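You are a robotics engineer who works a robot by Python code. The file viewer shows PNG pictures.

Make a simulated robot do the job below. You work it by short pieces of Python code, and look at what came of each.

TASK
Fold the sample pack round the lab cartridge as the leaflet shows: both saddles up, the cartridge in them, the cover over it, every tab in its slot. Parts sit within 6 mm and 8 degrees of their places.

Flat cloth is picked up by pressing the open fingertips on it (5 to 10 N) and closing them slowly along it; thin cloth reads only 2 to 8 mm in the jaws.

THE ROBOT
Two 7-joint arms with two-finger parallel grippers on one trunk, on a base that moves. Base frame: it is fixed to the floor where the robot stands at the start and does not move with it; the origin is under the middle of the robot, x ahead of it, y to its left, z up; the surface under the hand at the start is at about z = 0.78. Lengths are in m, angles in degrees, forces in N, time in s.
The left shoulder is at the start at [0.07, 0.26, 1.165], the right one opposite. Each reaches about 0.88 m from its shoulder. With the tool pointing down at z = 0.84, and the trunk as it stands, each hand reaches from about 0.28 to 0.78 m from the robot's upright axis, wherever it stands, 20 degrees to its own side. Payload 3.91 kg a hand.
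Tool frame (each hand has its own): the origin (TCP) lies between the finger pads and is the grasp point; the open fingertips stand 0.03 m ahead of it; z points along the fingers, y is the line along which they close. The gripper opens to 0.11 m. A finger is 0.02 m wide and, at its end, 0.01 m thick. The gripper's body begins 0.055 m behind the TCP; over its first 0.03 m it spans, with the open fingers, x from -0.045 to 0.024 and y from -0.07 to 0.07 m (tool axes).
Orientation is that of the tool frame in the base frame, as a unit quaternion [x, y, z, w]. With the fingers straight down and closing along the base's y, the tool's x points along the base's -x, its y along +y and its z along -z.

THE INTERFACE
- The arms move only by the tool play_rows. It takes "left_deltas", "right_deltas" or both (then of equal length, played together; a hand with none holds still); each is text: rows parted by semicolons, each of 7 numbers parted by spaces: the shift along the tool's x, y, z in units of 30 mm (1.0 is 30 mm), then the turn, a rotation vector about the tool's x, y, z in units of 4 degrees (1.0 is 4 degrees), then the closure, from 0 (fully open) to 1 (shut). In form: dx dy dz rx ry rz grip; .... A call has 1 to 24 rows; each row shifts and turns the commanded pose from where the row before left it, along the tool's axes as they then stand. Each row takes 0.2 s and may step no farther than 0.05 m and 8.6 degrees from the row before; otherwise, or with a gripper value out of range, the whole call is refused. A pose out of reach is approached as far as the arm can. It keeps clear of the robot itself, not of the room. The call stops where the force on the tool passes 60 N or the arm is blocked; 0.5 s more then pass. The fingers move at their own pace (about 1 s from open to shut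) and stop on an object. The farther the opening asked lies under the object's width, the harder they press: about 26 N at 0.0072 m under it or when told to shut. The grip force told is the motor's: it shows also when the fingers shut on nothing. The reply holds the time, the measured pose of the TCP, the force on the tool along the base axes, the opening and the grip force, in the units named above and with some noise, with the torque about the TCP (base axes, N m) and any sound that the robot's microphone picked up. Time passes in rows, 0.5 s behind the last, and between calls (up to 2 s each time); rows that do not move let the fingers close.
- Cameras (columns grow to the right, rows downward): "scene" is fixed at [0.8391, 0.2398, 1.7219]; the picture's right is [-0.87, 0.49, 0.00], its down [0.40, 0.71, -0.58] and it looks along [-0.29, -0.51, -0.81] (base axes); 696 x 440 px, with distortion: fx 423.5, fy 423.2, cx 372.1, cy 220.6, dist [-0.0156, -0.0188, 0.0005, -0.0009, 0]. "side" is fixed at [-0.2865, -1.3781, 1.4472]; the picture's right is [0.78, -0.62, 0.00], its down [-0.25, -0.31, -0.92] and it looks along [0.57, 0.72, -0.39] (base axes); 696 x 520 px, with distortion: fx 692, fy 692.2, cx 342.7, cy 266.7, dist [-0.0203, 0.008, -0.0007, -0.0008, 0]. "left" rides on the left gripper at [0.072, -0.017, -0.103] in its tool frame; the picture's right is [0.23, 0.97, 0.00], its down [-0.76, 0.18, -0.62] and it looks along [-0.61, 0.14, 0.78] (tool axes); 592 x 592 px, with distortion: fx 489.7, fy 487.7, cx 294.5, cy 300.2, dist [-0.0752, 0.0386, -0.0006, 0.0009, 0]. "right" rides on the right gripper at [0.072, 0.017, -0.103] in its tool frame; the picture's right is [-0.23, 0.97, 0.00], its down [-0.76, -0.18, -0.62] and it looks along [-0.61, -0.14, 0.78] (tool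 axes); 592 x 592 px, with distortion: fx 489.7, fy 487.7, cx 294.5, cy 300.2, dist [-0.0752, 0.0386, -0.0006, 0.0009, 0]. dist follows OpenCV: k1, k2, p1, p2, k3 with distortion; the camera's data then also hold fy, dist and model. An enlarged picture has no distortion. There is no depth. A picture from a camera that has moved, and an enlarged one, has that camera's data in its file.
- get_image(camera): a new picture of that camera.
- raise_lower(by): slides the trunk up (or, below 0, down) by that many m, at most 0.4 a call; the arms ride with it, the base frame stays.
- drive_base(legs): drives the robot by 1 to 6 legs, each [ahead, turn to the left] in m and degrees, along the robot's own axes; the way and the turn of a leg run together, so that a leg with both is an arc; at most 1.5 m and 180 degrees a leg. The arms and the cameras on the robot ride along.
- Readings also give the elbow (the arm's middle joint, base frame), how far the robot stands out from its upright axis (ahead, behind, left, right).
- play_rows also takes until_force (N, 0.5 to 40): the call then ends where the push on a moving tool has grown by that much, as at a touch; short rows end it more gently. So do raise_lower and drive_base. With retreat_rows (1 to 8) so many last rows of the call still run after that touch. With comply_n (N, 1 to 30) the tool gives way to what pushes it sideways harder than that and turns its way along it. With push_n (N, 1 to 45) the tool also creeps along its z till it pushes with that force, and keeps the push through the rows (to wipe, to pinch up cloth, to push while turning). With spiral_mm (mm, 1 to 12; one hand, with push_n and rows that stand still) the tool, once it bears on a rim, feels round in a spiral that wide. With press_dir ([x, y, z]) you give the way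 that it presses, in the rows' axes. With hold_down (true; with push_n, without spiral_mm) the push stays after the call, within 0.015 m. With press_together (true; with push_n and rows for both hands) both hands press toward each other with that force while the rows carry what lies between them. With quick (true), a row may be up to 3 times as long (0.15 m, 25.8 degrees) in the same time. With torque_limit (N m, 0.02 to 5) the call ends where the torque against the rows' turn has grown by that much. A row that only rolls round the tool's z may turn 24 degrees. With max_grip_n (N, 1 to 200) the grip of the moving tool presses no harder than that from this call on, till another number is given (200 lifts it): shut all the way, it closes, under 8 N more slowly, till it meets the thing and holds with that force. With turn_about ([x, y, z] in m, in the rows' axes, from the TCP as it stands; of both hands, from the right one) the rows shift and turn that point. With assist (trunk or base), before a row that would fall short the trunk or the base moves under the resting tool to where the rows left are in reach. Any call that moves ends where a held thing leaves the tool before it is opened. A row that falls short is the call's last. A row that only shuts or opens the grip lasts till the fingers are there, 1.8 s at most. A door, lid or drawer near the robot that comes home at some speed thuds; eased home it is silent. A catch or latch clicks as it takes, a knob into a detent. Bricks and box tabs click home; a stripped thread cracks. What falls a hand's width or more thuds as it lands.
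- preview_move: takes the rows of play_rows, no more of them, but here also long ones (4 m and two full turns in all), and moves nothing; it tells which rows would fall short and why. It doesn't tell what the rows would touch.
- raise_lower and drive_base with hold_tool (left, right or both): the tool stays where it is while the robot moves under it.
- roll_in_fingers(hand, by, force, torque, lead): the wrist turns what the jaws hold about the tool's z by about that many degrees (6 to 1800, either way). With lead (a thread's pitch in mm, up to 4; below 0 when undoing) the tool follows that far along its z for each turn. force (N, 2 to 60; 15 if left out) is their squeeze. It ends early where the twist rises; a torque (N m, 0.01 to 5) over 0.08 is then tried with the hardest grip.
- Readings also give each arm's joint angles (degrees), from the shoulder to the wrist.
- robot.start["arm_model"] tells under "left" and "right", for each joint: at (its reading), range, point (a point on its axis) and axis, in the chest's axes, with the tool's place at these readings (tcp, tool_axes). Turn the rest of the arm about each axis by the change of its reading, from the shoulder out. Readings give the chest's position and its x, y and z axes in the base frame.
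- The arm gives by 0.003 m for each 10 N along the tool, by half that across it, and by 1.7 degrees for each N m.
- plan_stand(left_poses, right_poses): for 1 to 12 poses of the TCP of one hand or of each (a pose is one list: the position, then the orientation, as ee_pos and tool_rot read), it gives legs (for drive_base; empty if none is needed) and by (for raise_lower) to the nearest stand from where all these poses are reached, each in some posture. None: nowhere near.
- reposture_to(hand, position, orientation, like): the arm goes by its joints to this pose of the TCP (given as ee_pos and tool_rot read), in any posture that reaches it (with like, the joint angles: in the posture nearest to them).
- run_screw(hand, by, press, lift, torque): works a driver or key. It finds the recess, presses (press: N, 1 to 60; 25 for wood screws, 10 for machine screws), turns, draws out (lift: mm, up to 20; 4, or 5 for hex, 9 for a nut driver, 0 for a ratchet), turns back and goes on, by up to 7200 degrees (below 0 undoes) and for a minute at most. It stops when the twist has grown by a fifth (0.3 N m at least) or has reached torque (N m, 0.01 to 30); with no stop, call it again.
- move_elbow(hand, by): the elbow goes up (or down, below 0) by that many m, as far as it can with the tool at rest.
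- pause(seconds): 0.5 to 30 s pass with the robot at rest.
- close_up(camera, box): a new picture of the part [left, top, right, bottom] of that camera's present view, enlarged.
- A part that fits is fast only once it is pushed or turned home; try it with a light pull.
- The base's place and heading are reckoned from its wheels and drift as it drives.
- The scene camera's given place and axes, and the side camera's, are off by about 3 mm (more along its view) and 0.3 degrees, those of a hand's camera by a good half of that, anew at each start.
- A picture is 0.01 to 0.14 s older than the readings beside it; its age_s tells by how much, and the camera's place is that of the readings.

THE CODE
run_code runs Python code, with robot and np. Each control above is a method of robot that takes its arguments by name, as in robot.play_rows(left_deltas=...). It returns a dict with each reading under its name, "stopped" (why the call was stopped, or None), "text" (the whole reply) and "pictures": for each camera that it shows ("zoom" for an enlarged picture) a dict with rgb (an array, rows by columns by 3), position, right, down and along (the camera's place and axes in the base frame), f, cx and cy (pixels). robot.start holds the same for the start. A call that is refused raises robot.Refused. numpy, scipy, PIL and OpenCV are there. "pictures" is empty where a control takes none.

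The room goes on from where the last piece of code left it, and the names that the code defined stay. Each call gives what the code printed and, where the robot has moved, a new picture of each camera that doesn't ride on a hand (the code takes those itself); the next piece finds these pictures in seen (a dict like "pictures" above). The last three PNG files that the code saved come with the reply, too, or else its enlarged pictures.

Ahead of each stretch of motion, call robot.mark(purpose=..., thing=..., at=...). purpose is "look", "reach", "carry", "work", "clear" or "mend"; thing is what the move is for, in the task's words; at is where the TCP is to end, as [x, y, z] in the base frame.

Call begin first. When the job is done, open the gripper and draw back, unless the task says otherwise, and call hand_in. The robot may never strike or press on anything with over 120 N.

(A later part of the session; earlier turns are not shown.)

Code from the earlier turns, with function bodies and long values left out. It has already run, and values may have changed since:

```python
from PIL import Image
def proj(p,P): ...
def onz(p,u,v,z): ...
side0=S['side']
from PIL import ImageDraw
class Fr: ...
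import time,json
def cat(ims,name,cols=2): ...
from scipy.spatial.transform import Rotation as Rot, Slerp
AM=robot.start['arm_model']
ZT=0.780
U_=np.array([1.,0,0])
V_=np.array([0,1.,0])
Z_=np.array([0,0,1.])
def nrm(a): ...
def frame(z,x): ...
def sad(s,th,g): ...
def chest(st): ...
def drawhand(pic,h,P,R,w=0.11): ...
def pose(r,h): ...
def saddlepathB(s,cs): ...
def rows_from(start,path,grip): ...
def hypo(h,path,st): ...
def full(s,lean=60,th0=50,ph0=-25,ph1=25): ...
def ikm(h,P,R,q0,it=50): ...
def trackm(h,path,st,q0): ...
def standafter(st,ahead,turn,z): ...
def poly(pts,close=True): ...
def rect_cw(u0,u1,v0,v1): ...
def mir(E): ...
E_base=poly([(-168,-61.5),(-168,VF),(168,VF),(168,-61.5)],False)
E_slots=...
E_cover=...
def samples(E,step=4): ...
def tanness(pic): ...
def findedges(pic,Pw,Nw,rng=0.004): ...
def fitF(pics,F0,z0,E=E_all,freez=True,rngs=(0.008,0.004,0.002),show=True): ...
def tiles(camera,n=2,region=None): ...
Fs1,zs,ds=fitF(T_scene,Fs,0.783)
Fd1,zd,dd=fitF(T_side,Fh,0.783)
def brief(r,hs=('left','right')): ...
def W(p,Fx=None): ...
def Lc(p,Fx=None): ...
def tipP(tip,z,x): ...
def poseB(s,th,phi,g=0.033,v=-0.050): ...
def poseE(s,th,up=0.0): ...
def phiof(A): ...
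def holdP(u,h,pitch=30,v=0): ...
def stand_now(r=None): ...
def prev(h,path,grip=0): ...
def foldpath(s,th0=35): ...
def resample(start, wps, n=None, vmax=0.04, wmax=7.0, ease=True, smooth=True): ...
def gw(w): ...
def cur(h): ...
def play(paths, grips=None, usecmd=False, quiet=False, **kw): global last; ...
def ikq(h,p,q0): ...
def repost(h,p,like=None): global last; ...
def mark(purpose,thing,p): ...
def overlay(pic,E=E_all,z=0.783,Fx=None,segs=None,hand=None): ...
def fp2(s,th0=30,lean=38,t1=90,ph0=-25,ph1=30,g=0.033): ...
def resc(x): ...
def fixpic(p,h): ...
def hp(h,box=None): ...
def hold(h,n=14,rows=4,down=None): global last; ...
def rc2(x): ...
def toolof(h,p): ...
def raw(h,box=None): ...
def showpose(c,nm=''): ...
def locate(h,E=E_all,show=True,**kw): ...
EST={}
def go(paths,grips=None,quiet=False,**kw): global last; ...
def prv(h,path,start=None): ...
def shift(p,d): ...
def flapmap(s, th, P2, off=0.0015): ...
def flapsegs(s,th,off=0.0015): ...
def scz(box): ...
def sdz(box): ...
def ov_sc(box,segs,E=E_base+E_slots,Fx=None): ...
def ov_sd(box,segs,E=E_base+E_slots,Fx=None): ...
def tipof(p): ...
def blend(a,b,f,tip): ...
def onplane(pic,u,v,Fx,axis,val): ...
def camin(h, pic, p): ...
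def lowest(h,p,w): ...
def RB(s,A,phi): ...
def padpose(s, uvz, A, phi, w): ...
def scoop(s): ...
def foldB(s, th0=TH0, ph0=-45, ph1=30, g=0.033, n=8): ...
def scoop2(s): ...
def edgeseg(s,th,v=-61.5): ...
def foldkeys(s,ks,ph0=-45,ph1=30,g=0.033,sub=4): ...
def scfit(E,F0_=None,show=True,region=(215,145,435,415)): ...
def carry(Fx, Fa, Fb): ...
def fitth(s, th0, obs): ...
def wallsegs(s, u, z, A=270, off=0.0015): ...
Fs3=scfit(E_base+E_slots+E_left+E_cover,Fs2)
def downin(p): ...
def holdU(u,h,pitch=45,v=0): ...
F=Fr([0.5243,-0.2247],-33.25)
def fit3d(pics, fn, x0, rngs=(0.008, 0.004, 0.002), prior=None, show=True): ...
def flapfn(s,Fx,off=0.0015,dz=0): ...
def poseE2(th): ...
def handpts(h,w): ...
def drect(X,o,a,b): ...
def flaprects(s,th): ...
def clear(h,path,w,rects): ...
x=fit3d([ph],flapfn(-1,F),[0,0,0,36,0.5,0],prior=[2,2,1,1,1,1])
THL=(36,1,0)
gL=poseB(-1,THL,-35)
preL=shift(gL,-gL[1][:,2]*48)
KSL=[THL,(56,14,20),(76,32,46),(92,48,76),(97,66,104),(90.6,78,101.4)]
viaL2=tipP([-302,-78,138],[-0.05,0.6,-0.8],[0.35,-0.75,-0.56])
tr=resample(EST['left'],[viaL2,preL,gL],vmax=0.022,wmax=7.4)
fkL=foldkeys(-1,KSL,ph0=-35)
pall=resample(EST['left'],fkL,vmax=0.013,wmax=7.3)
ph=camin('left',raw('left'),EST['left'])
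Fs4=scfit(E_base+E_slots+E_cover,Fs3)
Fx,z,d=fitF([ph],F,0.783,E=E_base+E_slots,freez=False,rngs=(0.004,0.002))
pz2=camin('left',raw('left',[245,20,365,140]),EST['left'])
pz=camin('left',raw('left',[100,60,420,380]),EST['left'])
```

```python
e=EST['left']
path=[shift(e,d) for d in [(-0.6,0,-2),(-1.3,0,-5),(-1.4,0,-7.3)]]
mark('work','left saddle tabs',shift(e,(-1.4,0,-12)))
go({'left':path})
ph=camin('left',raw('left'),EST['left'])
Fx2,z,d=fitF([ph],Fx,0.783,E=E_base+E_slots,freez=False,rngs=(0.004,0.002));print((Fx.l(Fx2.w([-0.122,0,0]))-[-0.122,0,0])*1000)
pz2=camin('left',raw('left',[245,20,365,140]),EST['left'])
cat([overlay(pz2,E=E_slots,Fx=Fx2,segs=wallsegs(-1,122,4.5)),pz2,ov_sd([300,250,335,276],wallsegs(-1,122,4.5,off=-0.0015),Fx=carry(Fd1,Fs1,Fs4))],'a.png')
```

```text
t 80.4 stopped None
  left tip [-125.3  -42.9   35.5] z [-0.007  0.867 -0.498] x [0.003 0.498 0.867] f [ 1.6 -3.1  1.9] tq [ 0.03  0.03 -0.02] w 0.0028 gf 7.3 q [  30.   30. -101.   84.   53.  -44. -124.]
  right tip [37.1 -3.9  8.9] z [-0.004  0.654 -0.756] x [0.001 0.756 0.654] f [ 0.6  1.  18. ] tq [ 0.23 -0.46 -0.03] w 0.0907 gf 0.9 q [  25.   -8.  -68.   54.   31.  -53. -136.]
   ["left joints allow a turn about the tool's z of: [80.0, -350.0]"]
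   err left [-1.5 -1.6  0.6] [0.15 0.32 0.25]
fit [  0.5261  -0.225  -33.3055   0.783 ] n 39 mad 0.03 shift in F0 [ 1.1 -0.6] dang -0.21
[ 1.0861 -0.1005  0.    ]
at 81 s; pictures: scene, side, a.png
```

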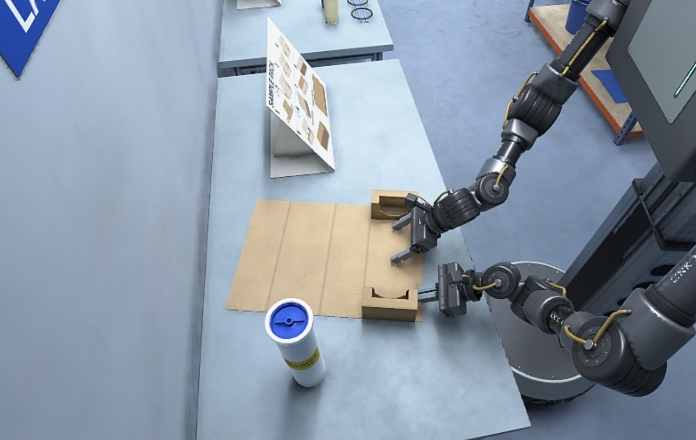

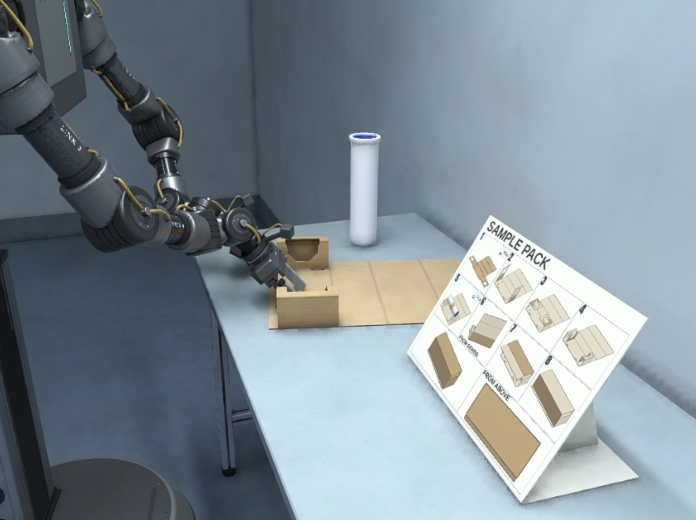

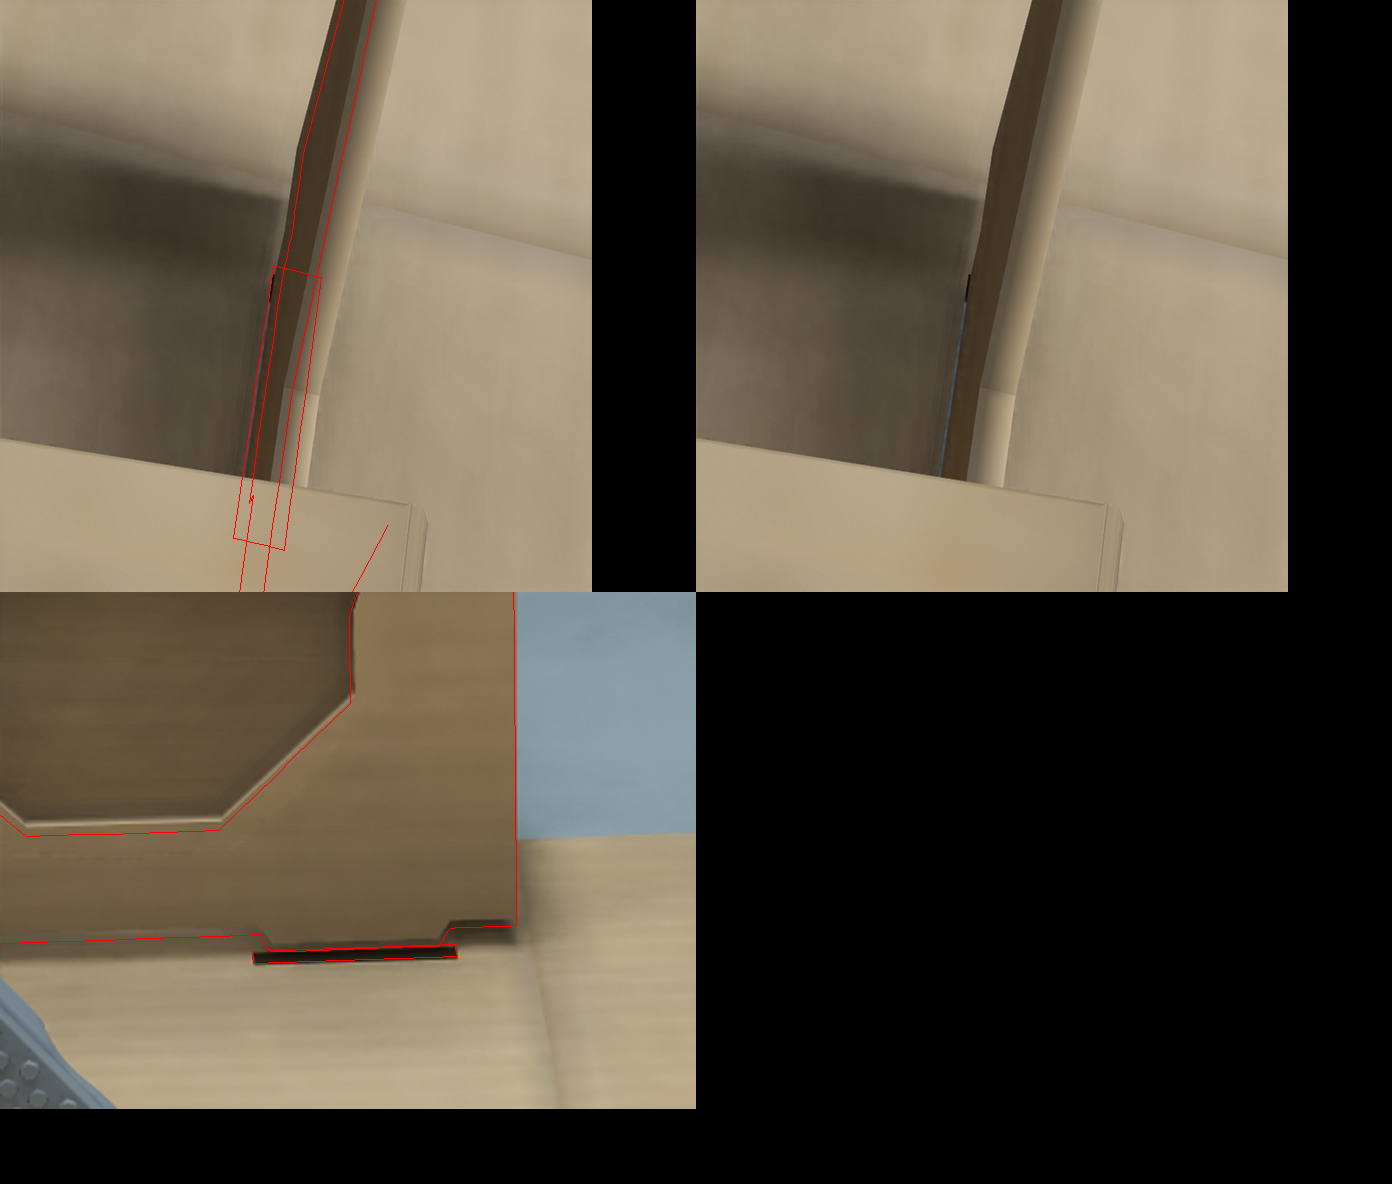

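```python
e=EST['left']
path=[shift(e,d) for d in [(0.5,0,-0.5),(0.8,0,-1)]+[(0.8,0,-1)]*5]
r=go({'left':path},push_n=6,press_dir=downin(e))
cat([raw('left'),raw('left',[245,20,365,140]),sdz([275,230,345,282])],'a.png')
```

```text
t 82.3 stopped None
  left tip [-125.8  -42.8   30.6] z [-0.002  0.868 -0.497] x [0.002 0.497 0.868] f [ 0.7 -3.8  6.4] tq [0.   0.12 0.04] w 0.0028 gf 7.8 q [  29.   30. -101.   83.   53.  -43. -124.]
  right tip [37.1 -3.9  8.9] z [-0.004  0.654 -0.756] x [0.001 0.756 0.654] f [-1.2  1.6 16.8] tq [ 0.23 -0.48 -0.09] w 0.0907 gf 0.9 q [  25.   -8.  -68.   54.   31.  -53. -136.]
   ["left joints allow a turn about the tool's z of: [80.0, -340.0]", 'heard: click, click']
   err left [-3.  -1.5 -3.3] [0.19 0.18 0.04]
at 82 s; pictures: scene, side, a.png
```

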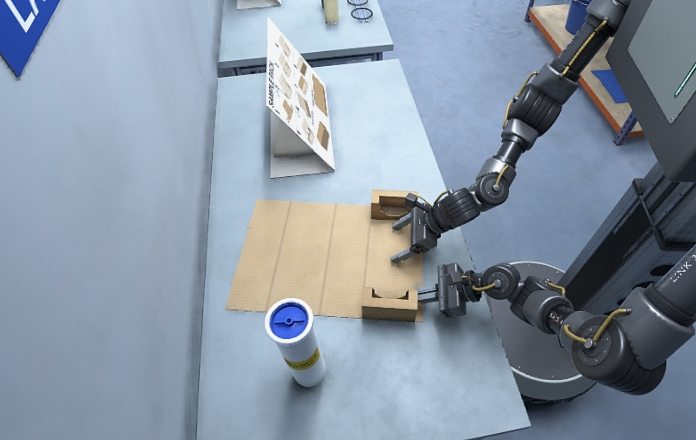

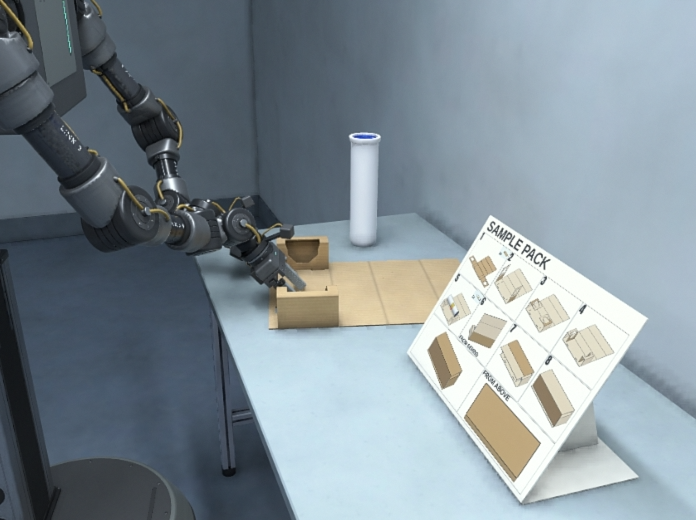

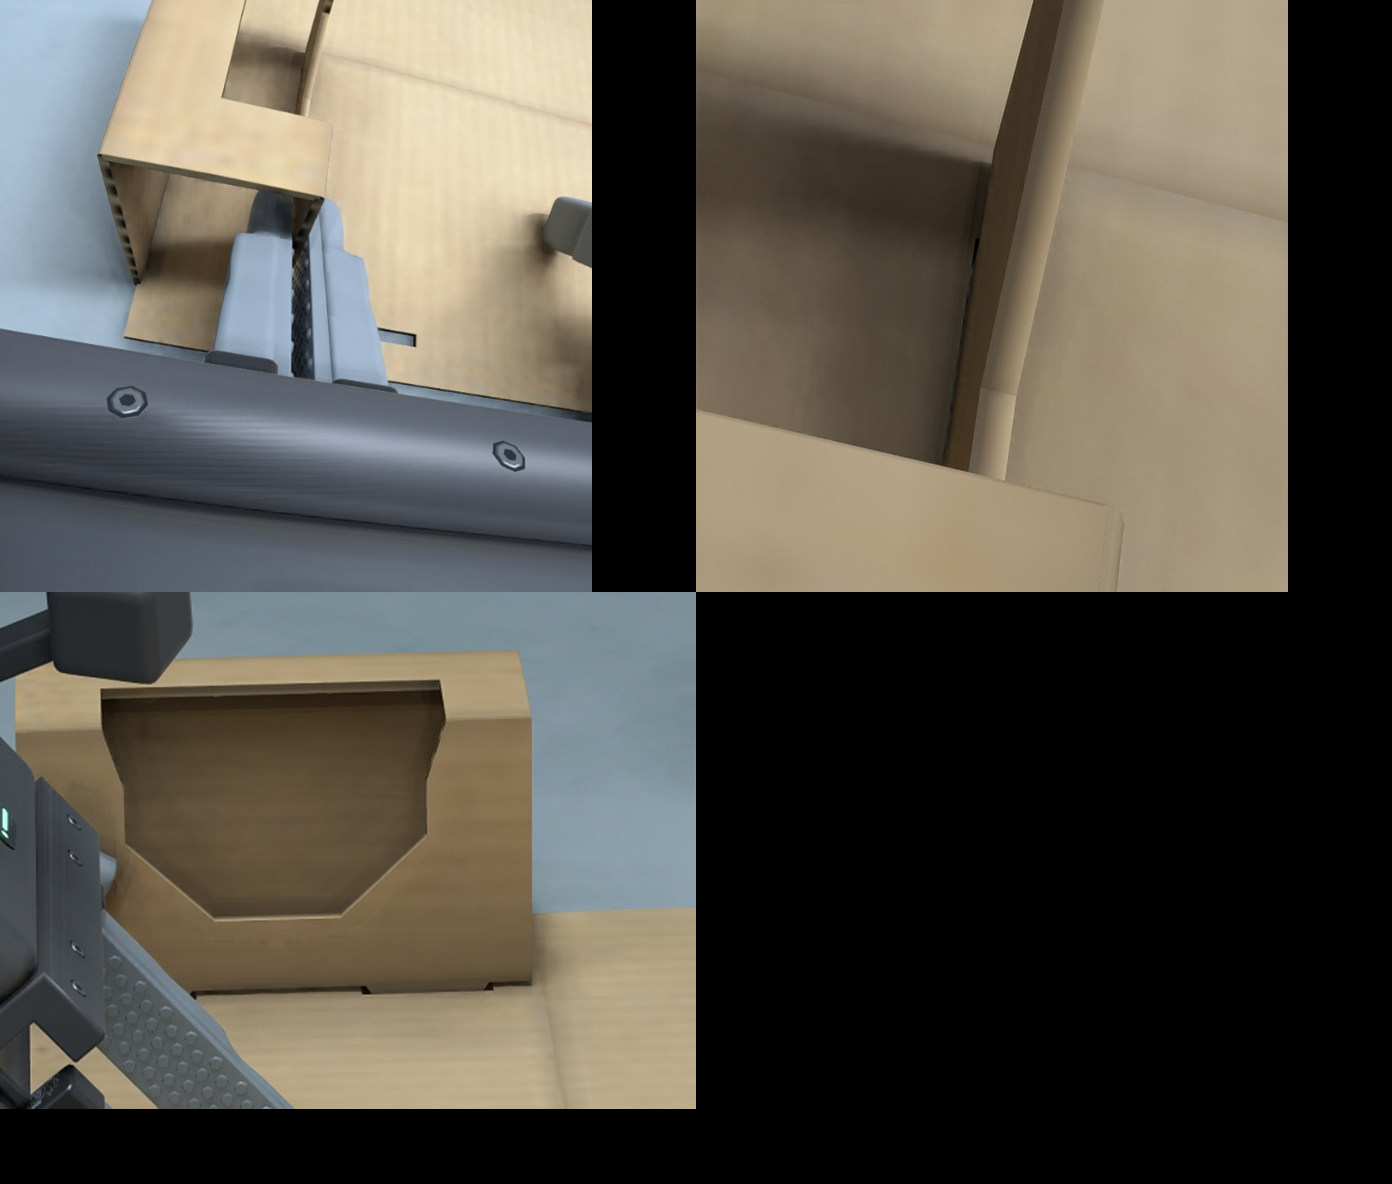

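```python
def inF(pic,Fx,dz=0):
    # the picture re-expressed in pack coordinates
    q=dict(pic);q['position']=Fx.l(pic['position'])-dz*Z_
    for k in ('right','down','along'): q[k]=Fx.R.T@pic[k]
    return q
Fs4=scfit(E_base+E_cover+E_slots,Fs4);Fd4=carry(Fd1,Fs1,Fs4)
cs=inF(scz([245,290,345,395]),Fs4,zs-0.783);cd=inF(sdz([335,125,395,255]),Fd4,zd-0.783)
cd1=inF(sdz([340,125,390,160]),Fd4,zd-0.783);cd2=inF(sdz([338,220,388,255]),Fd4,zd-0.783)
def circ(c,r,a=Z_,n=40,t0=0,t1=360):
    e1=nrm(np.cross(a,V_) if abs(a@V_)<0.9 else np.cross(a,U_));e2=np.cross(a,e1);t=np.radians(np.linspace(t0,t1,n))
    return np.array(c)+r*(np.cos(t)[:,None]*e1+np.sin(t)[:,None]*e2)
def drawl(pic,lines,col=(255,0,0)):
    I=Image.fromarray(pic['rgb']);d=ImageDraw.Draw(I)
    for l in lines: d.line([tuple(x) for x in proj(pic,l)],fill=col)
    return I
def cartlines(cu,cv,H=0.289,r=0.035,rc=0.039):
    return [circ([cu,cv,ZT+H],rc),circ([cu,cv,ZT+H-0.012],rc),circ([cu,cv,ZT+0.01],r),circ([cu,cv,ZT+H/2],r)]
cat([drawl(p,cartlines(-0.297,0.168)) for p in (cs,cd,cd1,cd2)],'a.png')
```

```text
fit [  0.5213  -0.2212 -33.4009   0.7816] n 282 mad 0.06 shift in F0 [-0.  0.] dang -0.01
at 82 s; pictures: a.png
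```

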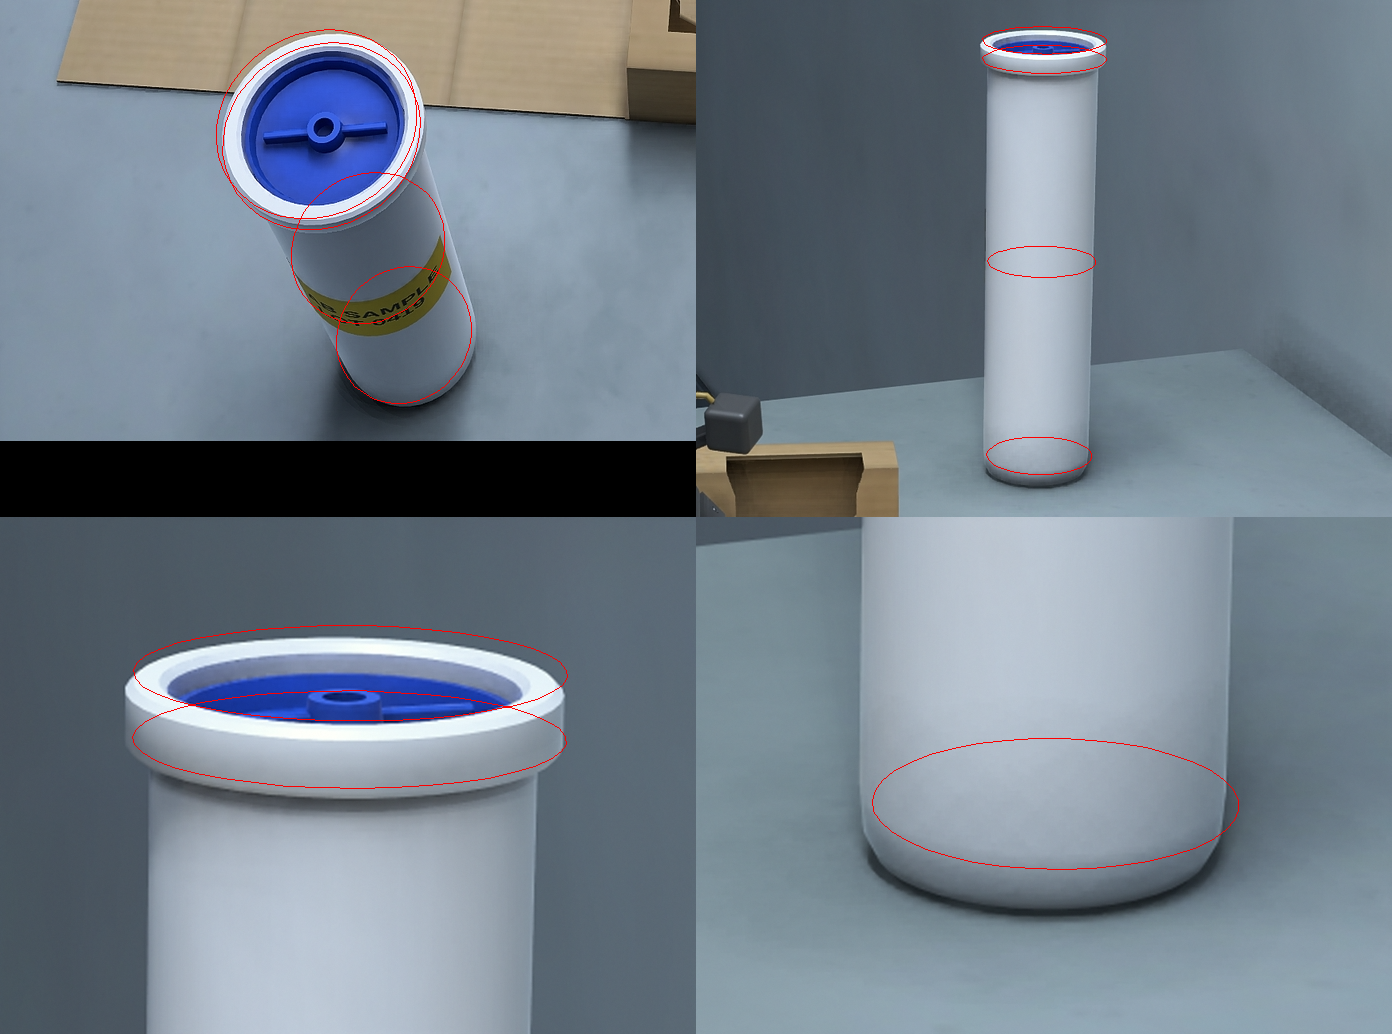

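```python
CC=np.array([-0.297,0.166]);CH=0.287
def pick(d,alpha=0,cs=1,zg=0.1435,depth=0.012):
    a=np.radians(d);al=np.radians(alpha);z=np.array([np.cos(a)*np.cos(al),np.sin(a)*np.cos(al),-np.sin(al)])
    R=frame(z,cs*Z_);return np.r_[CC,ZT+zg]+(depth-0.03)*z,R
def place(pk,d,psi,h=0.0):
    # rigid map of the standing cartridge onto its seat; the approach side ends psi from the vertical
    a=np.radians(d);dd=np.array([np.cos(a),np.sin(a),0]);p=np.radians(psi);g=np.array([0,np.sin(p),-np.cos(p)])
    M=np.stack([U_,g,np.cross(U_,g)],1)@np.stack([Z_,dd,np.cross(Z_,dd)],1).T
    return np.array([0,0,ZT+0.0556+h])+M@(pk[0]-np.r_[CC,ZT+CH/2]),M@pk[1]
def ct(A): A=np.radians(A);return np.cos(A)*V_+np.sin(A)*Z_
def cn(A): A=np.radians(A);return -np.sin(A)*V_+np.cos(A)*Z_
CL=(0.100,0.128,0.098)
def cov(th,r):
    A=np.cumsum(th);p=0.0638*V_+(ZT+0.0015)*Z_
    for k in range(3):
        if r<=CL[k] or k==2: return p+r*ct(A[k]),A[k]
        p=p+CL[k]*ct(A[k]);r-=CL[k]
def poseL(th,r=0.20,lean=3.5,w=0.11,up=0):
    p,A=cov((th,0,0),r);l=np.radians(lean);R=frame(-cn(A)*np.cos(l)+U_*np.sin(l),-ct(A))
    y=R[:,1]*np.sign(R[0,1]);pad=p-0.168*U_+(up-0.0009)*cn(A)
    return pad+y*w/2-0.03*R[:,2],R
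def poseC(th,g=0.0155,phi=0,ov=0.018):
    p,A=cov(th,0.228+g);f=np.radians(phi);R=frame(np.cos(f)*U_+np.sin(f)*ct(A),-ct(A))
    return p+(-0.168+ov-0.01)*U_-0.02*R[:,2],R
def best(h,p,st,n=10,seed=0):
    rg=np.random.default_rng(seed);lo,hi=np.array(AM[h]['range']).T;c,Rc=chest(st);b=(-999,None)
    for k in range(n):
        q0=np.array([rg.uniform(0,100),rg.uniform(5,70),rg.uniform(-120,20),rg.uniform(30,120),rg.uniform(-60,60),rg.uniform(-90,90),rg.uniform(-160,160)])
        q,e,m=ikm(h,Rc.T@(p[0]-c),Rc.T@p[1],q0,it=40)
        q[6]=(q[6]+180)%360-180;m[6]=172-abs(q[6])
        if e<1e-3 and m.min()>b[0]: b=(m.min(),q,m.argmin()+1)
    return b
st=stand_now();print(np.round(st,3))
t0=time.time()
for ahead,turn in ((0.13,0),(0.14,20)):
  for z in (1.12,1.25):
    s2=standafter(st,ahead,turn,z);print('stand',np.round(s2,3))
    for psi,al in ((65,0),(65,30)):
        d=7.3-(90-psi)
        for cs_ in (1,-1):
            pk=pick(d,al,cs_);a=best('left',pk,s2,6);b=best('left',place(pk,d,psi),s2,6)
            print('  far',psi,al,cs_,'pick %.0f'%a[0],None if a[1] is None else a[1].round(),'place %.0f'%b[0],None if b[1] is None else b[1].round())
print(time.time()-t0)
```

```text
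[ 0.101 -0.564  2.332  1.386]
stand [ 0.095 -0.435  2.332  1.12 ]
  far 65 0 1 pick -999 None place -1 [  40.   20.  -75.  137.  -46. -116. -154.]
  far 65 0 -1 pick -999 None place -1 [  36.   19.  -70.  137.  -50. -116.   25.]
  far 65 30 1 pick 11 [  90.   37. -131.   33.   17.  104. -107.] place -21 [ -0. -26. -56. 116.  95.  -6.  29.]
  far 65 30 -1 pick 11 [  90.   37. -131.   33.   17.  104.   73.] place -21 [  -0.  -26.  -56.  116.   95.   -6. -151.]
stand [ 0.095 -0.435  2.332  1.25 ]
  far 65 0 1 pick -999 None place 11 [ -5.   6. -59. 116.  66. -33.  71.]
  far 65 0 -1 pick -999 None place 10 [  -5.    5.  -58.  116.   65.  -33. -109.]
  far 65 30 1 pick -999 None place -13 [ -4. -18. -53.  94.  87.  -9.  60.]
  far 65 30 -1 pick -999 None place -13 [  -4.  -18.  -53.   94.   87.   -9. -120.]
stand [ 0.071 -0.428 22.332  1.12 ]
  far 65 0 1 pick -999 None place 7 [  56.    2.  -93.  122.  -37. -103. -153.]
  far 65 0 -1 pick -999 None place 7 [  57.    2.  -94.  122.  -36. -103.   27.]
  far 65 30 1 pick -999 None place -14 [  55.  -12. -100.  105.  -14. -129. -167.]
  far 65 30 -1 pick -999 None place -14 [  58.  -13. -104.  105.   -8. -129.   11.]
stand [ 0.071 -0.428 22.332  1.25 ]
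  far 65 0 1 pick -999 None place 4 [ 10.  -1. -80. 101.  64. -40.  82.]
  far 65 0 -1 pick -999 None place 4 [ 10.  -1. -80. 101.  64. -40. -98.]
  far 65 30 1 pick -999 None place -8 [  47.  -13. -108.   86.  -30. -117. -142.]
  far 65 30 -1 pick -999 None place -19 [   3.  -24.  -73.   73.   87.  -18. -111.]
2.3823506832122803
at 82 s; pictures: none, as the robot has not moved
```

```python
def holdC(psi,u=0.04,cs=1,depth=0.012,h=0):
    p=np.radians(psi);g=np.array([0,np.sin(p),-np.cos(p)]);return np.array([u,0,ZT+0.0556+h])+(depth-0.03)*g,frame(g,cs*U_)
def fm(b): return '%.0f(%d) q7 %.0f q3 %.0f'%(b[0],b[2],b[1][6],b[1][2]) if b[1] is not None else 'none'
for z in (1.12,1.22,1.30):
    s2=standafter(st,0.13,0,z);print('stand',np.round(s2,3))
    for d in (35,50,65,80):
        print('  pick',d,[fm(best('left',pick(d,al,-1),s2,4)) for al in (0,20)])
    for psi in (20,40,60):
        print('  place',psi,[fm(best('left',place(pick(50,al,-1),50,psi),s2,4)) for al in (0,20)])
    for psi in (-15,0,30,60):
        print('  right hold',psi,[fm(best('right',holdC(psi,cs=c_),s2,4)) for c_ in (1,-1)])
    print('  lift',[fm(best('left',poseL(a),s2,4)) for a in (0,25,50,75)])
    print('  wall',[fm(best('left',poseC(t),s2,4)) for t in ((50,0,0),(75,0,0),(88,20,30),(90,50,60),(90,90,90))])
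```

```text
stand [ 0.095 -0.435  2.332  1.12 ]
  pick 35 ['61(4) q7 57 q3 -36', '51(5) q7 61 q3 -58']
  pick 50 ['47(4) q7 59 q3 -22', '43(4) q7 69 q3 -38']
  pick 65 ['36(4) q7 58 q3 -19', '33(4) q7 75 q3 -27']
  pick 80 ['29(4) q7 52 q3 -25', '25(4) q7 78 q3 -24']
  place 20 ['8(2) q7 119 q3 -118', '-7(2) q7 126 q3 -119']
  place 40 ['-8(2) q7 156 q3 -124', '-18(2) q7 154 q3 -124']
  place 60 ['1(6) q7 13 q3 -65', '-20(6) q7 11 q3 -101']
  right hold -15 ['-2(2) q7 96 q3 -111', '-2(2) q7 -84 q3 -111']
  right hold 0 ['-2(2) q7 107 q3 -108', '-2(2) q7 -73 q3 -108']
  right hold 30 ['-12(2) q7 135 q3 -111', '-11(6) q7 147 q3 -74']
  right hold 60 ['-7(6) q7 14 q3 -97', '-7(6) q7 -164 q3 -90']
  lift ['2(2) q7 134 q3 -142', '23(5) q7 148 q3 -108', '6(7) q7 166 q3 -104', '2(4) q7 85 q3 -55']
  wall ['35(6) q7 106 q3 -88', '52(6) q7 77 q3 -68', '36(4) q7 17 q3 -43', '28(4) q7 -53 q3 -30', '34(4) q7 -134 q3 -66']
stand [ 0.095 -0.435  2.332  1.22 ]
  pick 35 ['59(2) q7 47 q3 -43', '54(5) q7 51 q3 -56']
  pick 50 ['58(2) q7 50 q3 -28', '51(4) q7 57 q3 -36']
  pick 65 ['48(4) q7 50 q3 -27', '41(4) q7 60 q3 -26']
  pick 80 ['41(4) q7 45 q3 -31', '34(4) q7 59 q3 -26']
  place 20 ['8(2) q7 113 q3 -121', '-8(2) q7 124 q3 -124']
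  place 40 ['-9(2) q7 152 q3 -136', '-19(2) q7 153 q3 -133']
  place 60 ['4(2) q7 -126 q3 -54', '-10(2) q7 -136 q3 -53']
  right hold -15 ['-3(2) q7 89 q3 -111', '-3(2) q7 -91 q3 -111']
  right hold 0 ['-2(2) q7 100 q3 -109', '-2(2) q7 -80 q3 -109']
  right hold 30 ['-12(2) q7 129 q3 -116', '4(6) q7 148 q3 -84']
  right hold 60 ['-11(2) q7 -123 q3 -65', '3(6) q7 -145 q3 -103']
  lift ['-11(3) q7 148 q3 -158', '26(5) q7 139 q3 -102', '25(5) q7 146 q3 -92', '11(4) q7 -13 q3 -42']
  wall ['26(6) q7 107 q3 -91', '48(6) q7 65 q3 -74', '44(4) q7 1 q3 -53', '38(4) q7 -70 q3 -47', '35(7) q7 -137 q3 -98']
stand [ 0.095 -0.435  2.332  1.3  ]
  pick 35 ['52(4) q7 44 q3 -53', '57(5) q7 43 q3 -59']
  pick 50 ['52(2) q7 44 q3 -34', '60(2) q7 48 q3 -38']
  pick 65 ['51(2) q7 47 q3 -33', '51(4) q7 51 q3 -30']
  pick 80 ['48(2) q7 43 q3 -36', '44(4) q7 52 q3 -33']
  place 20 ['11(2) q7 100 q3 -119', '-7(2) q7 116 q3 -126']
  place 40 ['26(6) q7 15 q3 -88', '5(6) q7 3 q3 -92']
  place 60 ['12(2) q7 -100 q3 -60', '-5(2) q7 -115 q3 -55']
  right hold -15 ['-5(2) q7 79 q3 -111', '-5(2) q7 -101 q3 -111']
  right hold 0 ['-2(2) q7 90 q3 -108', '-2(2) q7 -90 q3 -108']
  right hold 30 ['-8(2) q7 116 q3 -114', '9(2) q7 146 q3 -88']
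  right hold 60 ['-5(2) q7 -100 q3 -70', '3(2) q7 -123 q3 -110']
  lift ['none', '28(2) q7 127 q3 -93', '37(4) q7 98 q3 -61', '22(4) q7 6 q3 -50']
  wall ['none', '43(6) q7 59 q3 -82', '54(4) q7 -10 q3 -64', '51(4) q7 -81 q3 -61', '38(7) q7 -134 q3 -104']
at 82 s; pictures: none, as the robot has not moved
```

```python
def poseL(th,r=0.125,lean=3.5,w=0.11,up=0,pitch=15):
    p,A=cov((th,0,0),r);l=np.radians(lean);pt=np.radians(pitch)
    z0=-cn(A)*np.cos(pt)+ct(A)*np.sin(pt);x0=-ct(A)*np.cos(pt)-cn(A)*np.sin(pt)
    R=frame(z0*np.cos(l)+U_*np.sin(l),x0)
    y=R[:,1]*np.sign(R[0,1]);corner=p-0.168*U_+(up-0.0009)*cn(A)
    return corner-0.01*R[:,0]+y*w/2-0.03*R[:,2],R
for z in (1.12,1.18,1.24):
    s2=standafter(st,0,0,z);print('stand',np.round(s2,3))
    for d in (35,50,65,80):
        print('  pick',d,[fm(best('left',pick(d,al,-1),s2,4)) for al in (0,20)])
    for psi in (20,40,60):
        print('  place',psi,[fm(best('left',place(pick(50,al,-1),50,psi),s2,4)) for al in (0,20)])
    for psi in (-15,0,30,60):
        print('  right hold',psi,[fm(best('right',holdC(psi,u=0.06,cs=c_),s2,4)) for c_ in (1,-1)])
    print('  lift',[fm(best('left',poseL(a),s2,4)) for a in (0,25,50,75)])
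    print('  wall',[fm(best('left',poseC(t),s2,4)) for t in ((50,0,0),(75,0,0),(88,20,30),(90,50,60),(90,90,90))])
```

```text
stand [ 0.101 -0.564  2.332  1.12 ]
  pick 35 ['42(4) q7 66 q3 -73', '48(4) q7 61 q3 -87']
  pick 50 ['53(2) q7 56 q3 -44', '53(5) q7 63 q3 -63']
  pick 65 ['53(2) q7 56 q3 -35', '55(5) q7 68 q3 -48']
  pick 80 ['51(2) q7 54 q3 -38', '52(4) q7 71 q3 -41']
  place 20 ['14(2) q7 89 q3 -116', '-3(2) q7 95 q3 -122']
  place 40 ['11(2) q7 104 q3 -119', '-7(2) q7 119 q3 -126']
  place 60 ['23(6) q7 2 q3 -84', '2(6) q7 -2 q3 -92']
  right hold -15 ['-13(2) q7 79 q3 -139', '-13(2) q7 -101 q3 -139']
  right hold 0 ['-4(2) q7 79 q3 -115', '-4(2) q7 -101 q3 -115']
  right hold 30 ['-1(2) q7 102 q3 -111', '-1(2) q7 -78 q3 -111']
  right hold 60 ['14(2) q7 0 q3 -90', '10(2) q7 -157 q3 -68']
  lift ['5(2) q7 133 q3 -133', '31(5) q7 129 q3 -92', '40(4) q7 87 q3 -63', '32(4) q7 19 q3 -55']
  wall ['none', '27(6) q7 95 q3 -90', '49(6) q7 13 q3 -72', '54(4) q7 -55 q3 -63', '47(7) q7 -125 q3 -84']
stand [ 0.101 -0.564  2.332  1.18 ]
  pick 35 ['28(4) q7 67 q3 -75', '41(4) q7 61 q3 -89']
  pick 50 ['50(2) q7 53 q3 -47', '55(2) q7 58 q3 -61']
  pick 65 ['49(2) q7 53 q3 -38', '55(2) q7 61 q3 -45']
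  pick 80 ['48(2) q7 52 q3 -41', '52(2) q7 64 q3 -40']
  place 20 ['14(2) q7 84 q3 -115', '-3(2) q7 93 q3 -122']
  place 40 ['13(2) q7 97 q3 -117', '-7(2) q7 117 q3 -126']
  place 60 ['28(2) q7 33 q3 -99', '7(6) q7 8 q3 -97']
  right hold -15 ['-14(2) q7 79 q3 -142', '-14(2) q7 -100 q3 -142']
  right hold 0 ['-4(2) q7 76 q3 -113', '-4(2) q7 -104 q3 -113']
  right hold 30 ['-1(2) q7 97 q3 -110', '-1(2) q7 -83 q3 -110']
  right hold 60 ['13(2) q7 18 q3 -95', '11(2) q7 -145 q3 -86']
  lift ['2(3) q7 142 q3 -145', '31(2) q7 116 q3 -82', '40(2) q7 72 q3 -67', '33(2) q7 22 q3 -56']
  wall ['none', '21(6) q7 89 q3 -91', '46(6) q7 7 q3 -76', '52(6) q7 -62 q3 -68', '46(6) q7 -125 q3 -92']
stand [ 0.101 -0.564  2.332  1.24 ]
  pick 35 ['none', '30(4) q7 69 q3 -96']
  pick 50 ['43(4) q7 55 q3 -56', '51(2) q7 53 q3 -62']
  pick 65 ['46(2) q7 51 q3 -42', '51(2) q7 56 q3 -45']
  pick 80 ['44(2) q7 51 q3 -45', '49(2) q7 59 q3 -43']
  place 20 ['15(2) q7 78 q3 -112', '-3(2) q7 89 q3 -120']
  place 40 ['19(2) q7 -30 q3 -51', '-5(2) q7 112 q3 -125']
  place 60 ['20(2) q7 48 q3 -121', '13(6) q7 25 q3 -98']
  right hold -15 ['-17(2) q7 81 q3 -149', '-14(2) q7 177 q3 3']
  right hold 0 ['-5(2) q7 69 q3 -111', '-5(2) q7 -111 q3 -111']
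  right hold 30 ['3(2) q7 -44 q3 -55', '3(2) q7 129 q3 -58']
  right hold 60 ['10(2) q7 24 q3 -108', '9(2) q7 -139 q3 -103']
  lift ['-28(3) q7 176 q3 -175', '28(2) q7 100 q3 -70', '38(2) q7 64 q3 -71', '31(2) q7 26 q3 -58']
  wall ['none', 'none', '43(6) q7 1 q3 -80', '48(6) q7 -69 q3 -74', '41(6) q7 -123 q3 -96']
at 82 s; pictures: none, as the robot has not moved
```

```python
F=Fr([0.5250,-0.2233],-33.2)
for px in ((150,218),(255,205)): print('wall foot',F.l(onz(side0,*px,0.0)))
DZ=0.24
def up(p,dz=None): return shift(p,(0,0,(DZ if dz is None else dz)*1000))
def back(p,mm): return shift(p,-p[1][:,2]*mm)
EST['left']=shift(poseB(-1,(90,90,90),30),(0,0,-2));showpose(EST['left']);showpose(cur('left'))
EST['right']=shift(holdU(38,0,40,-5),(0,0,-5));showpose(EST['right']);showpose(cur('right'))
def carrypath(pk,d,psi):
    pl=place(pk,d,psi,0.075);a=shift(pk,(0,0,40))
    mid=blend(a,pl,0.5,np.array([-0.17,0.06,ZT+0.215]))
    return [a,mid,pl,place(pk,d,psi)]
for d in (35,):
  for cs_ in (1,-1):
    pk=pick(d,0,cs_);o=back(EST['left'],45)
    mid=blend(o,up(back(pk,75)),0.5,np.array([-0.28,-0.05,ZT+0.22]))
    for sgn in (1,-1):
        if cs_==-1:
            mid=(mid[0],frame([0.4,0.88,-0.25],[sgn*0.9,-sgn*0.4,0]))
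        elif sgn==-1: continue
        p=[o,mid,up(back(pk,75)),up(pk)]+[up(x) for x in carrypath(pk,d,60)]+[up(back(place(pk,d,60),70)),up(shift(poseL(0),(0,-120,120))),up(poseL(0,up=0.03)),up(poseL(0))]
        print(d,cs_,sgn);prv('left',p[:9])
        try: prv('left',p)
        except Exception as ex: print(ex)
```

```text
wall foot [-2.8521 -0.8715  0.    ]
wall foot [-3.055  -0.2117  0.    ]
 tip [-122.   -41.3   31. ] z [ 0.     0.866 -0.5  ] x [-0.     0.5    0.866]
 tip [-124.3  -42.5   30.6] z [-0.001  0.868 -0.497] x [0.003 0.497 0.868]
 tip [38.  -5.   4.4] z [ 0.     0.643 -0.766] x [0.    0.766 0.643]
 tip [38.6 -3.8  8.9] z [-0.003  0.654 -0.756] x [0.002 0.756 0.654]
35 1 1
left left hand would fall short: row 9 (row 9: joint 3, 5 at its end (1 is at the shoulder); short by 0.043 m and 0.0 degrees; another posture of the arm reaches the last pose; with assist the robot looks for a place from which the rows are in reach)
left left hand would fall short: row 9, 10, 11, 12 (row 9: joint 3, 5 at its end (1 is at the shoulder); short by 0.043 m and 0.0 degrees; another posture of the arm reaches the last pose; with assist the robot looks for a place from which the rows are in reach)
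35 -1 1
left left hand would fall short: row 2, 3, 4, 5, 6, 7, 9 (row 2: joint 3, 7 at its end (1 is at the shoulder); short by 0.096 m and 40.0 degrees; another posture of the arm reaches the last pose; with assist the robot looks for a place from which the rows are in reach)
left left hand would fall short: row 2, 3, 4, 5, 6, 7, 9 (row 2: joint 3, 7 at its end (1 is at the shoulder); short by 0.096 m and 40.0 degrees; another posture of the arm reaches the last pose; with assist the robot looks for a place from which the rows are in reach)
35 -1 -1
left left hand would fall short: row 9 (row 9: joint 3, 5 at its end (1 is at the shoulder); short by 0.043 m and 0.0 degrees; another posture of the arm reaches the last pose; with assist the robot looks for a place from which the rows are in reach)
left left hand would fall short: row 9 (row 9: joint 3, 5 at its end (1 is at the shoulder); short by 0.043 m and 0.0 degrees; another posture of the arm reaches the last pose; with assist the robot looks for a place from which the rows are in reach)
at 82 s; pictures: scene, side
```

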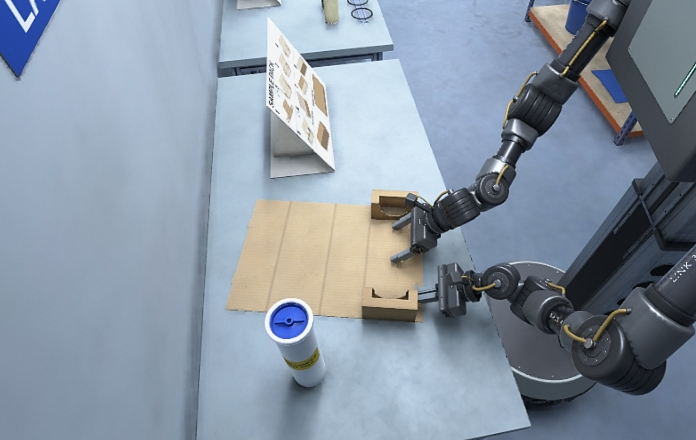

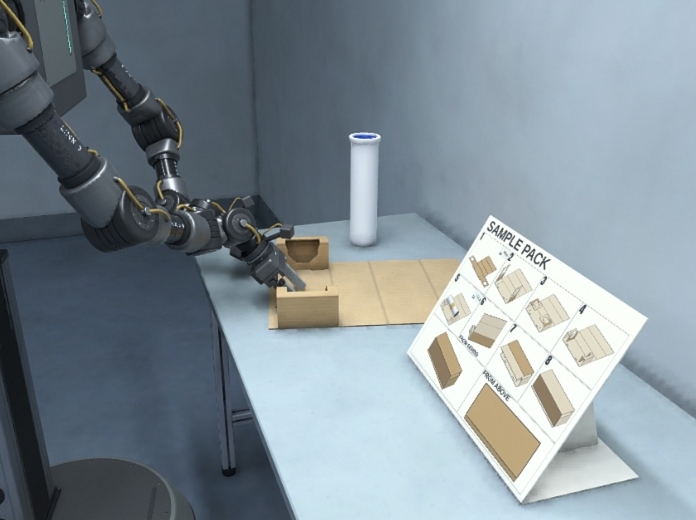

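```python
d=35;pk=pick(d,0,-1);o=back(EST['left'],45)
midL=(np.array([-0.28,-0.07,ZT+0.22]),frame([0.4,0.88,-0.25],[-0.9,0.4,0]))
KC=[(75,0,0),(87,10,15),(88,35,45),(89,60,72),(89.5,78,90),(90,90,90)]
def leftchain(psi,wd):
    return [o,midL,up(pk)]+[up(x) for x in carrypath(pk,d,psi)[1:]]+[up(x) for x in wd]
for psi in (60,50):
    wd=[back(place(pk,d,psi-12),30),back(place(pk,d,psi-25),65)]
    print(psi);prv('left',leftchain(psi,wd)+[up(shift(poseL(0,pitch=20),(0,-80,130))),up(poseL(0,up=0.03,pitch=20)),up(poseL(0,pitch=20)),up(poseL(40,pitch=10)),up(poseL(75,pitch=0))])
for c_ in (1,-1):
    wait=shift(holdC(20,0.06,c_),(150,-60,150))
    p=[shift(EST['right'],(0,-20,50)),up(wait),up(holdC(0,0.06,c_,h=0.07)),up(holdC(0,0.06,c_)),up(holdC(30,0.06,c_)),up(holdC(60,0.06,c_)),up(back(holdC(55,0.06,c_),60)),up(shift(back(holdC(55,0.06,c_),80),(180,-30,50)))]
    print(c_);prv('right',p)
```

```text
60
left every row is in reach
50
left every row is in reach
1
right right hand would fall short: row 7, 8 (row 7: joint 2, 5 at its end (1 is at the shoulder); short by 0.06 m and 4.0 degrees; the last pose is in reach with the trunk moved by -0.25 m; with assist the robot looks for a place from which the rows are in reach)
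-1
right right hand would fall short: row 7, 8 (row 7: joint 2, 5 at its end (1 is at the shoulder); short by 0.06 m and 4.0 degrees; the last pose is in reach with the trunk moved by -0.25 m; with assist the robot looks for a place from which the rows are in reach)
at 82 s; pictures: scene, side
```

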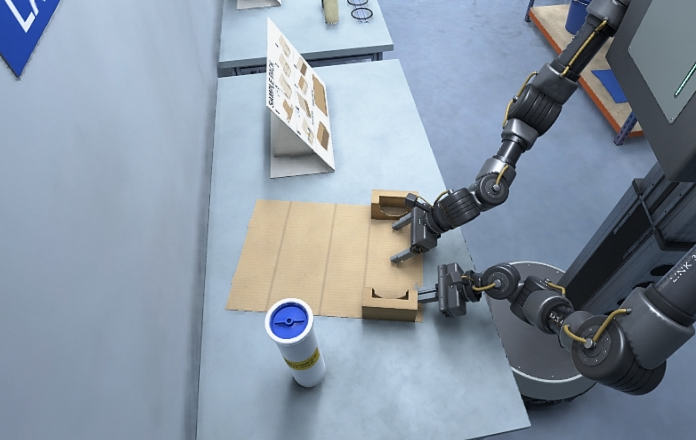

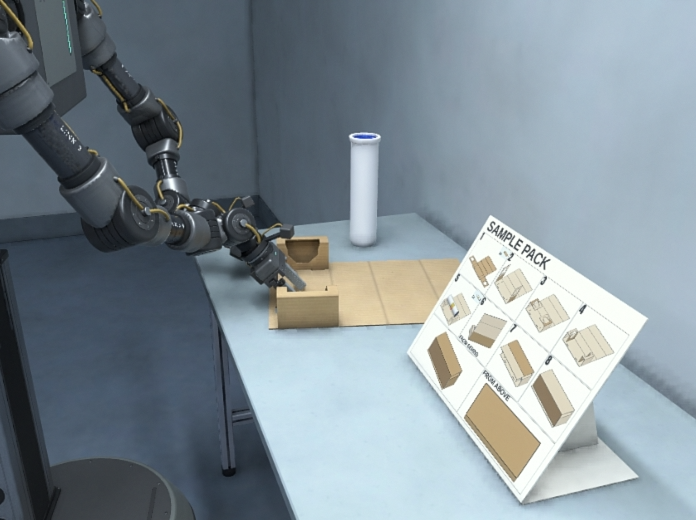

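```python
e=EST['left']
m1=tipP([-215,-75,135],[0.25,0.9,-0.35],[-0.65,0.35,0.6])
m2=tipP([-310,-15,185],[0.45,0.86,-0.22],[-0.85,0.4,-0.25])
m3=tipP([-372,50,185],[0.62,0.77,-0.15],[-0.25,0.05,-0.95])
pL=[e,back(e,4),back(e,16),back(e,34)]+resample(back(e,34),[back(e,55),m1,m2,m3],n=20,ease=False)
pL[-1]=m3
print(len(pL),max(np.degrees(Rot.from_matrix(a[1].T@b[1]).magnitude()) for a,b in zip(pL[:-1],pL[1:])))
packrects=flaprects(1,(90,90,90))+flaprects(-1,(90,90,90))
print(clear('left',pL[4:10],0.03,packrects),clear('left',pL[10:],0.11,packrects))
H=handpts('left',0.11);print([round(np.linalg.norm((P+H@R.T)[:,:2]-CC,axis=1).min()*1000-40) for P,R in pL[14:]])
waitR=shift(holdC(20,0.06,1),(165,-60,165))
pR=[EST['right']]*4+resample(EST['right'],[shift(EST['right'],(0,-12,45)),blend(EST['right'],waitR,0.3,np.array([0.07,-0.04,ZT+0.135])),waitR],n=18)
print(clear('right',pR,0.09,packrects))
prv('left',pL);prv('right',pR)
```

```text
24 8.19763046882091
[19, 21, 27, 37, 52, 69] [89, 96, 104, 112, 120, 129, 135, 139, 144, 149, 157, 165, 172, 181]
[135, 124, 116, 109, 103, 98, 96, 96, 96, 99]
[15, 15, 15, 15, 18, 21, 18, 17, 23, 36, 48, 56, 63, 70, 78, 86, 94, 104, 113, 124, 132, 135]
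left every row is in reach
right every row is in reach
at 82 s; pictures: scene, side
```

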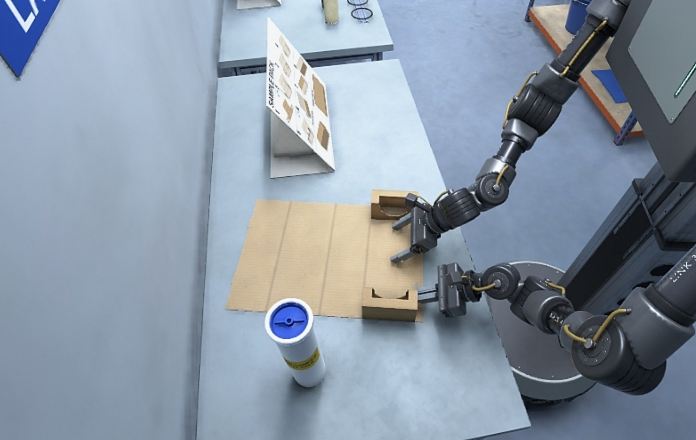

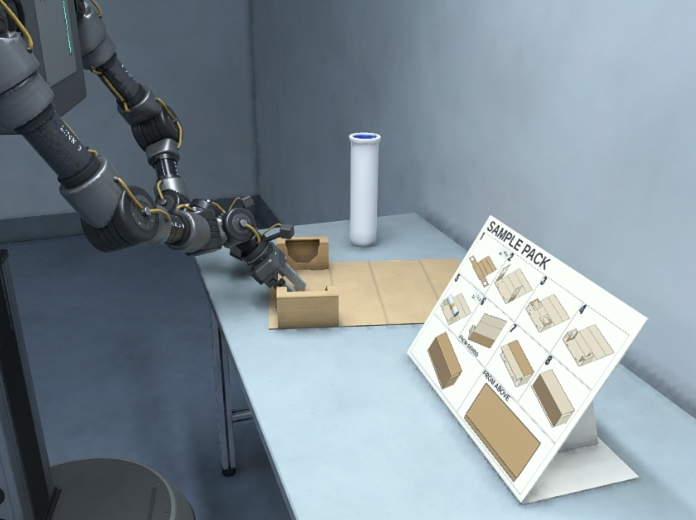

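```python
mark('clear','left saddle',back(EST['left'],55))
go({'left':[e,e,back(e,8),back(e,24),back(e,34)]},{'left':gw(0.016)},quiet=True)
mark('reach','lab cartridge',pk)
pL=resample(EST['left'],[back(e,55),m1,m2,m3],n=23);pR=pR[3:]
r=go({'left':pL,'right':pR},{'left':[gw(0.016)]*3+[gw(0.04),gw(0.06),gw(0.08),0],'right':[gw(0.09)]*9+[gw(0.10)]})
if not r['stopped']:
    r=robot.raise_lower(by=-0.24,hold_tool='both');last=r;brief(r);print(stand_now())
cat([raw('left'),raw('right')],'a.png')
```

```text
t 91.2 stopped None
  left tip [-373.    53.5  183.2] z [ 0.622  0.769 -0.15 ] x [-0.272  0.031 -0.962] f [ 0.6 -0.1  0. ] tq [0.03 0.01 0.  ] w 0.1097 gf 0.1 q [ 34.  51. -68.  50.  17.  49.  54.]
  right tip [228.9 -54.2 204.5] z [-0.003  0.342 -0.94 ] x [ 1.     0.    -0.003] f [0.1 0.2 0.2] tq [-0.02 -0.   -0.02] w 0.1002 gf 0.0 q [  36.   21.  -68.  114.   66. -115.  -84.]
   ["left joints allow a turn about the tool's z of: [270.0, -190.0]", "right joints allow a turn about the tool's z of: [10.0, -90.0]"]
   err left [-1.1  3.5 -1.8] [ 0.03  0.07 -0.12]
   err right [ 4.   1.7 -4.8] [0.01 0.18 0.01]
t 92.3 stopped None
  left tip [-372.8   53.3  183.3] z [ 0.622  0.769 -0.15 ] x [-0.272  0.031 -0.962] f [-0.3 -0.2  0.3] tq [-0.02  0.02  0.05] w 0.1097 gf 0.1 q [ 36.  54. -72.  54.  20.  46.  57.]
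  right tip [229.  -54.1 204.4] z [-0.003  0.342 -0.94 ] x [ 1.     0.    -0.003] f [0.1 0.3 0.7] tq [ 0.02  0.   -0.02] w 0.1002 gf 0.2 q [  31.   19.  -58.  116.   51. -115.  -79.]
   ['right hand out of reach, approached as far as the arm can: row 1']
(np.float64(0.10051479238914833), np.float64(-0.5610442375704134), np.float64(2.2775115143563056), np.float64(1.3713))
at 92 s; pictures: scene, side, a.png
```

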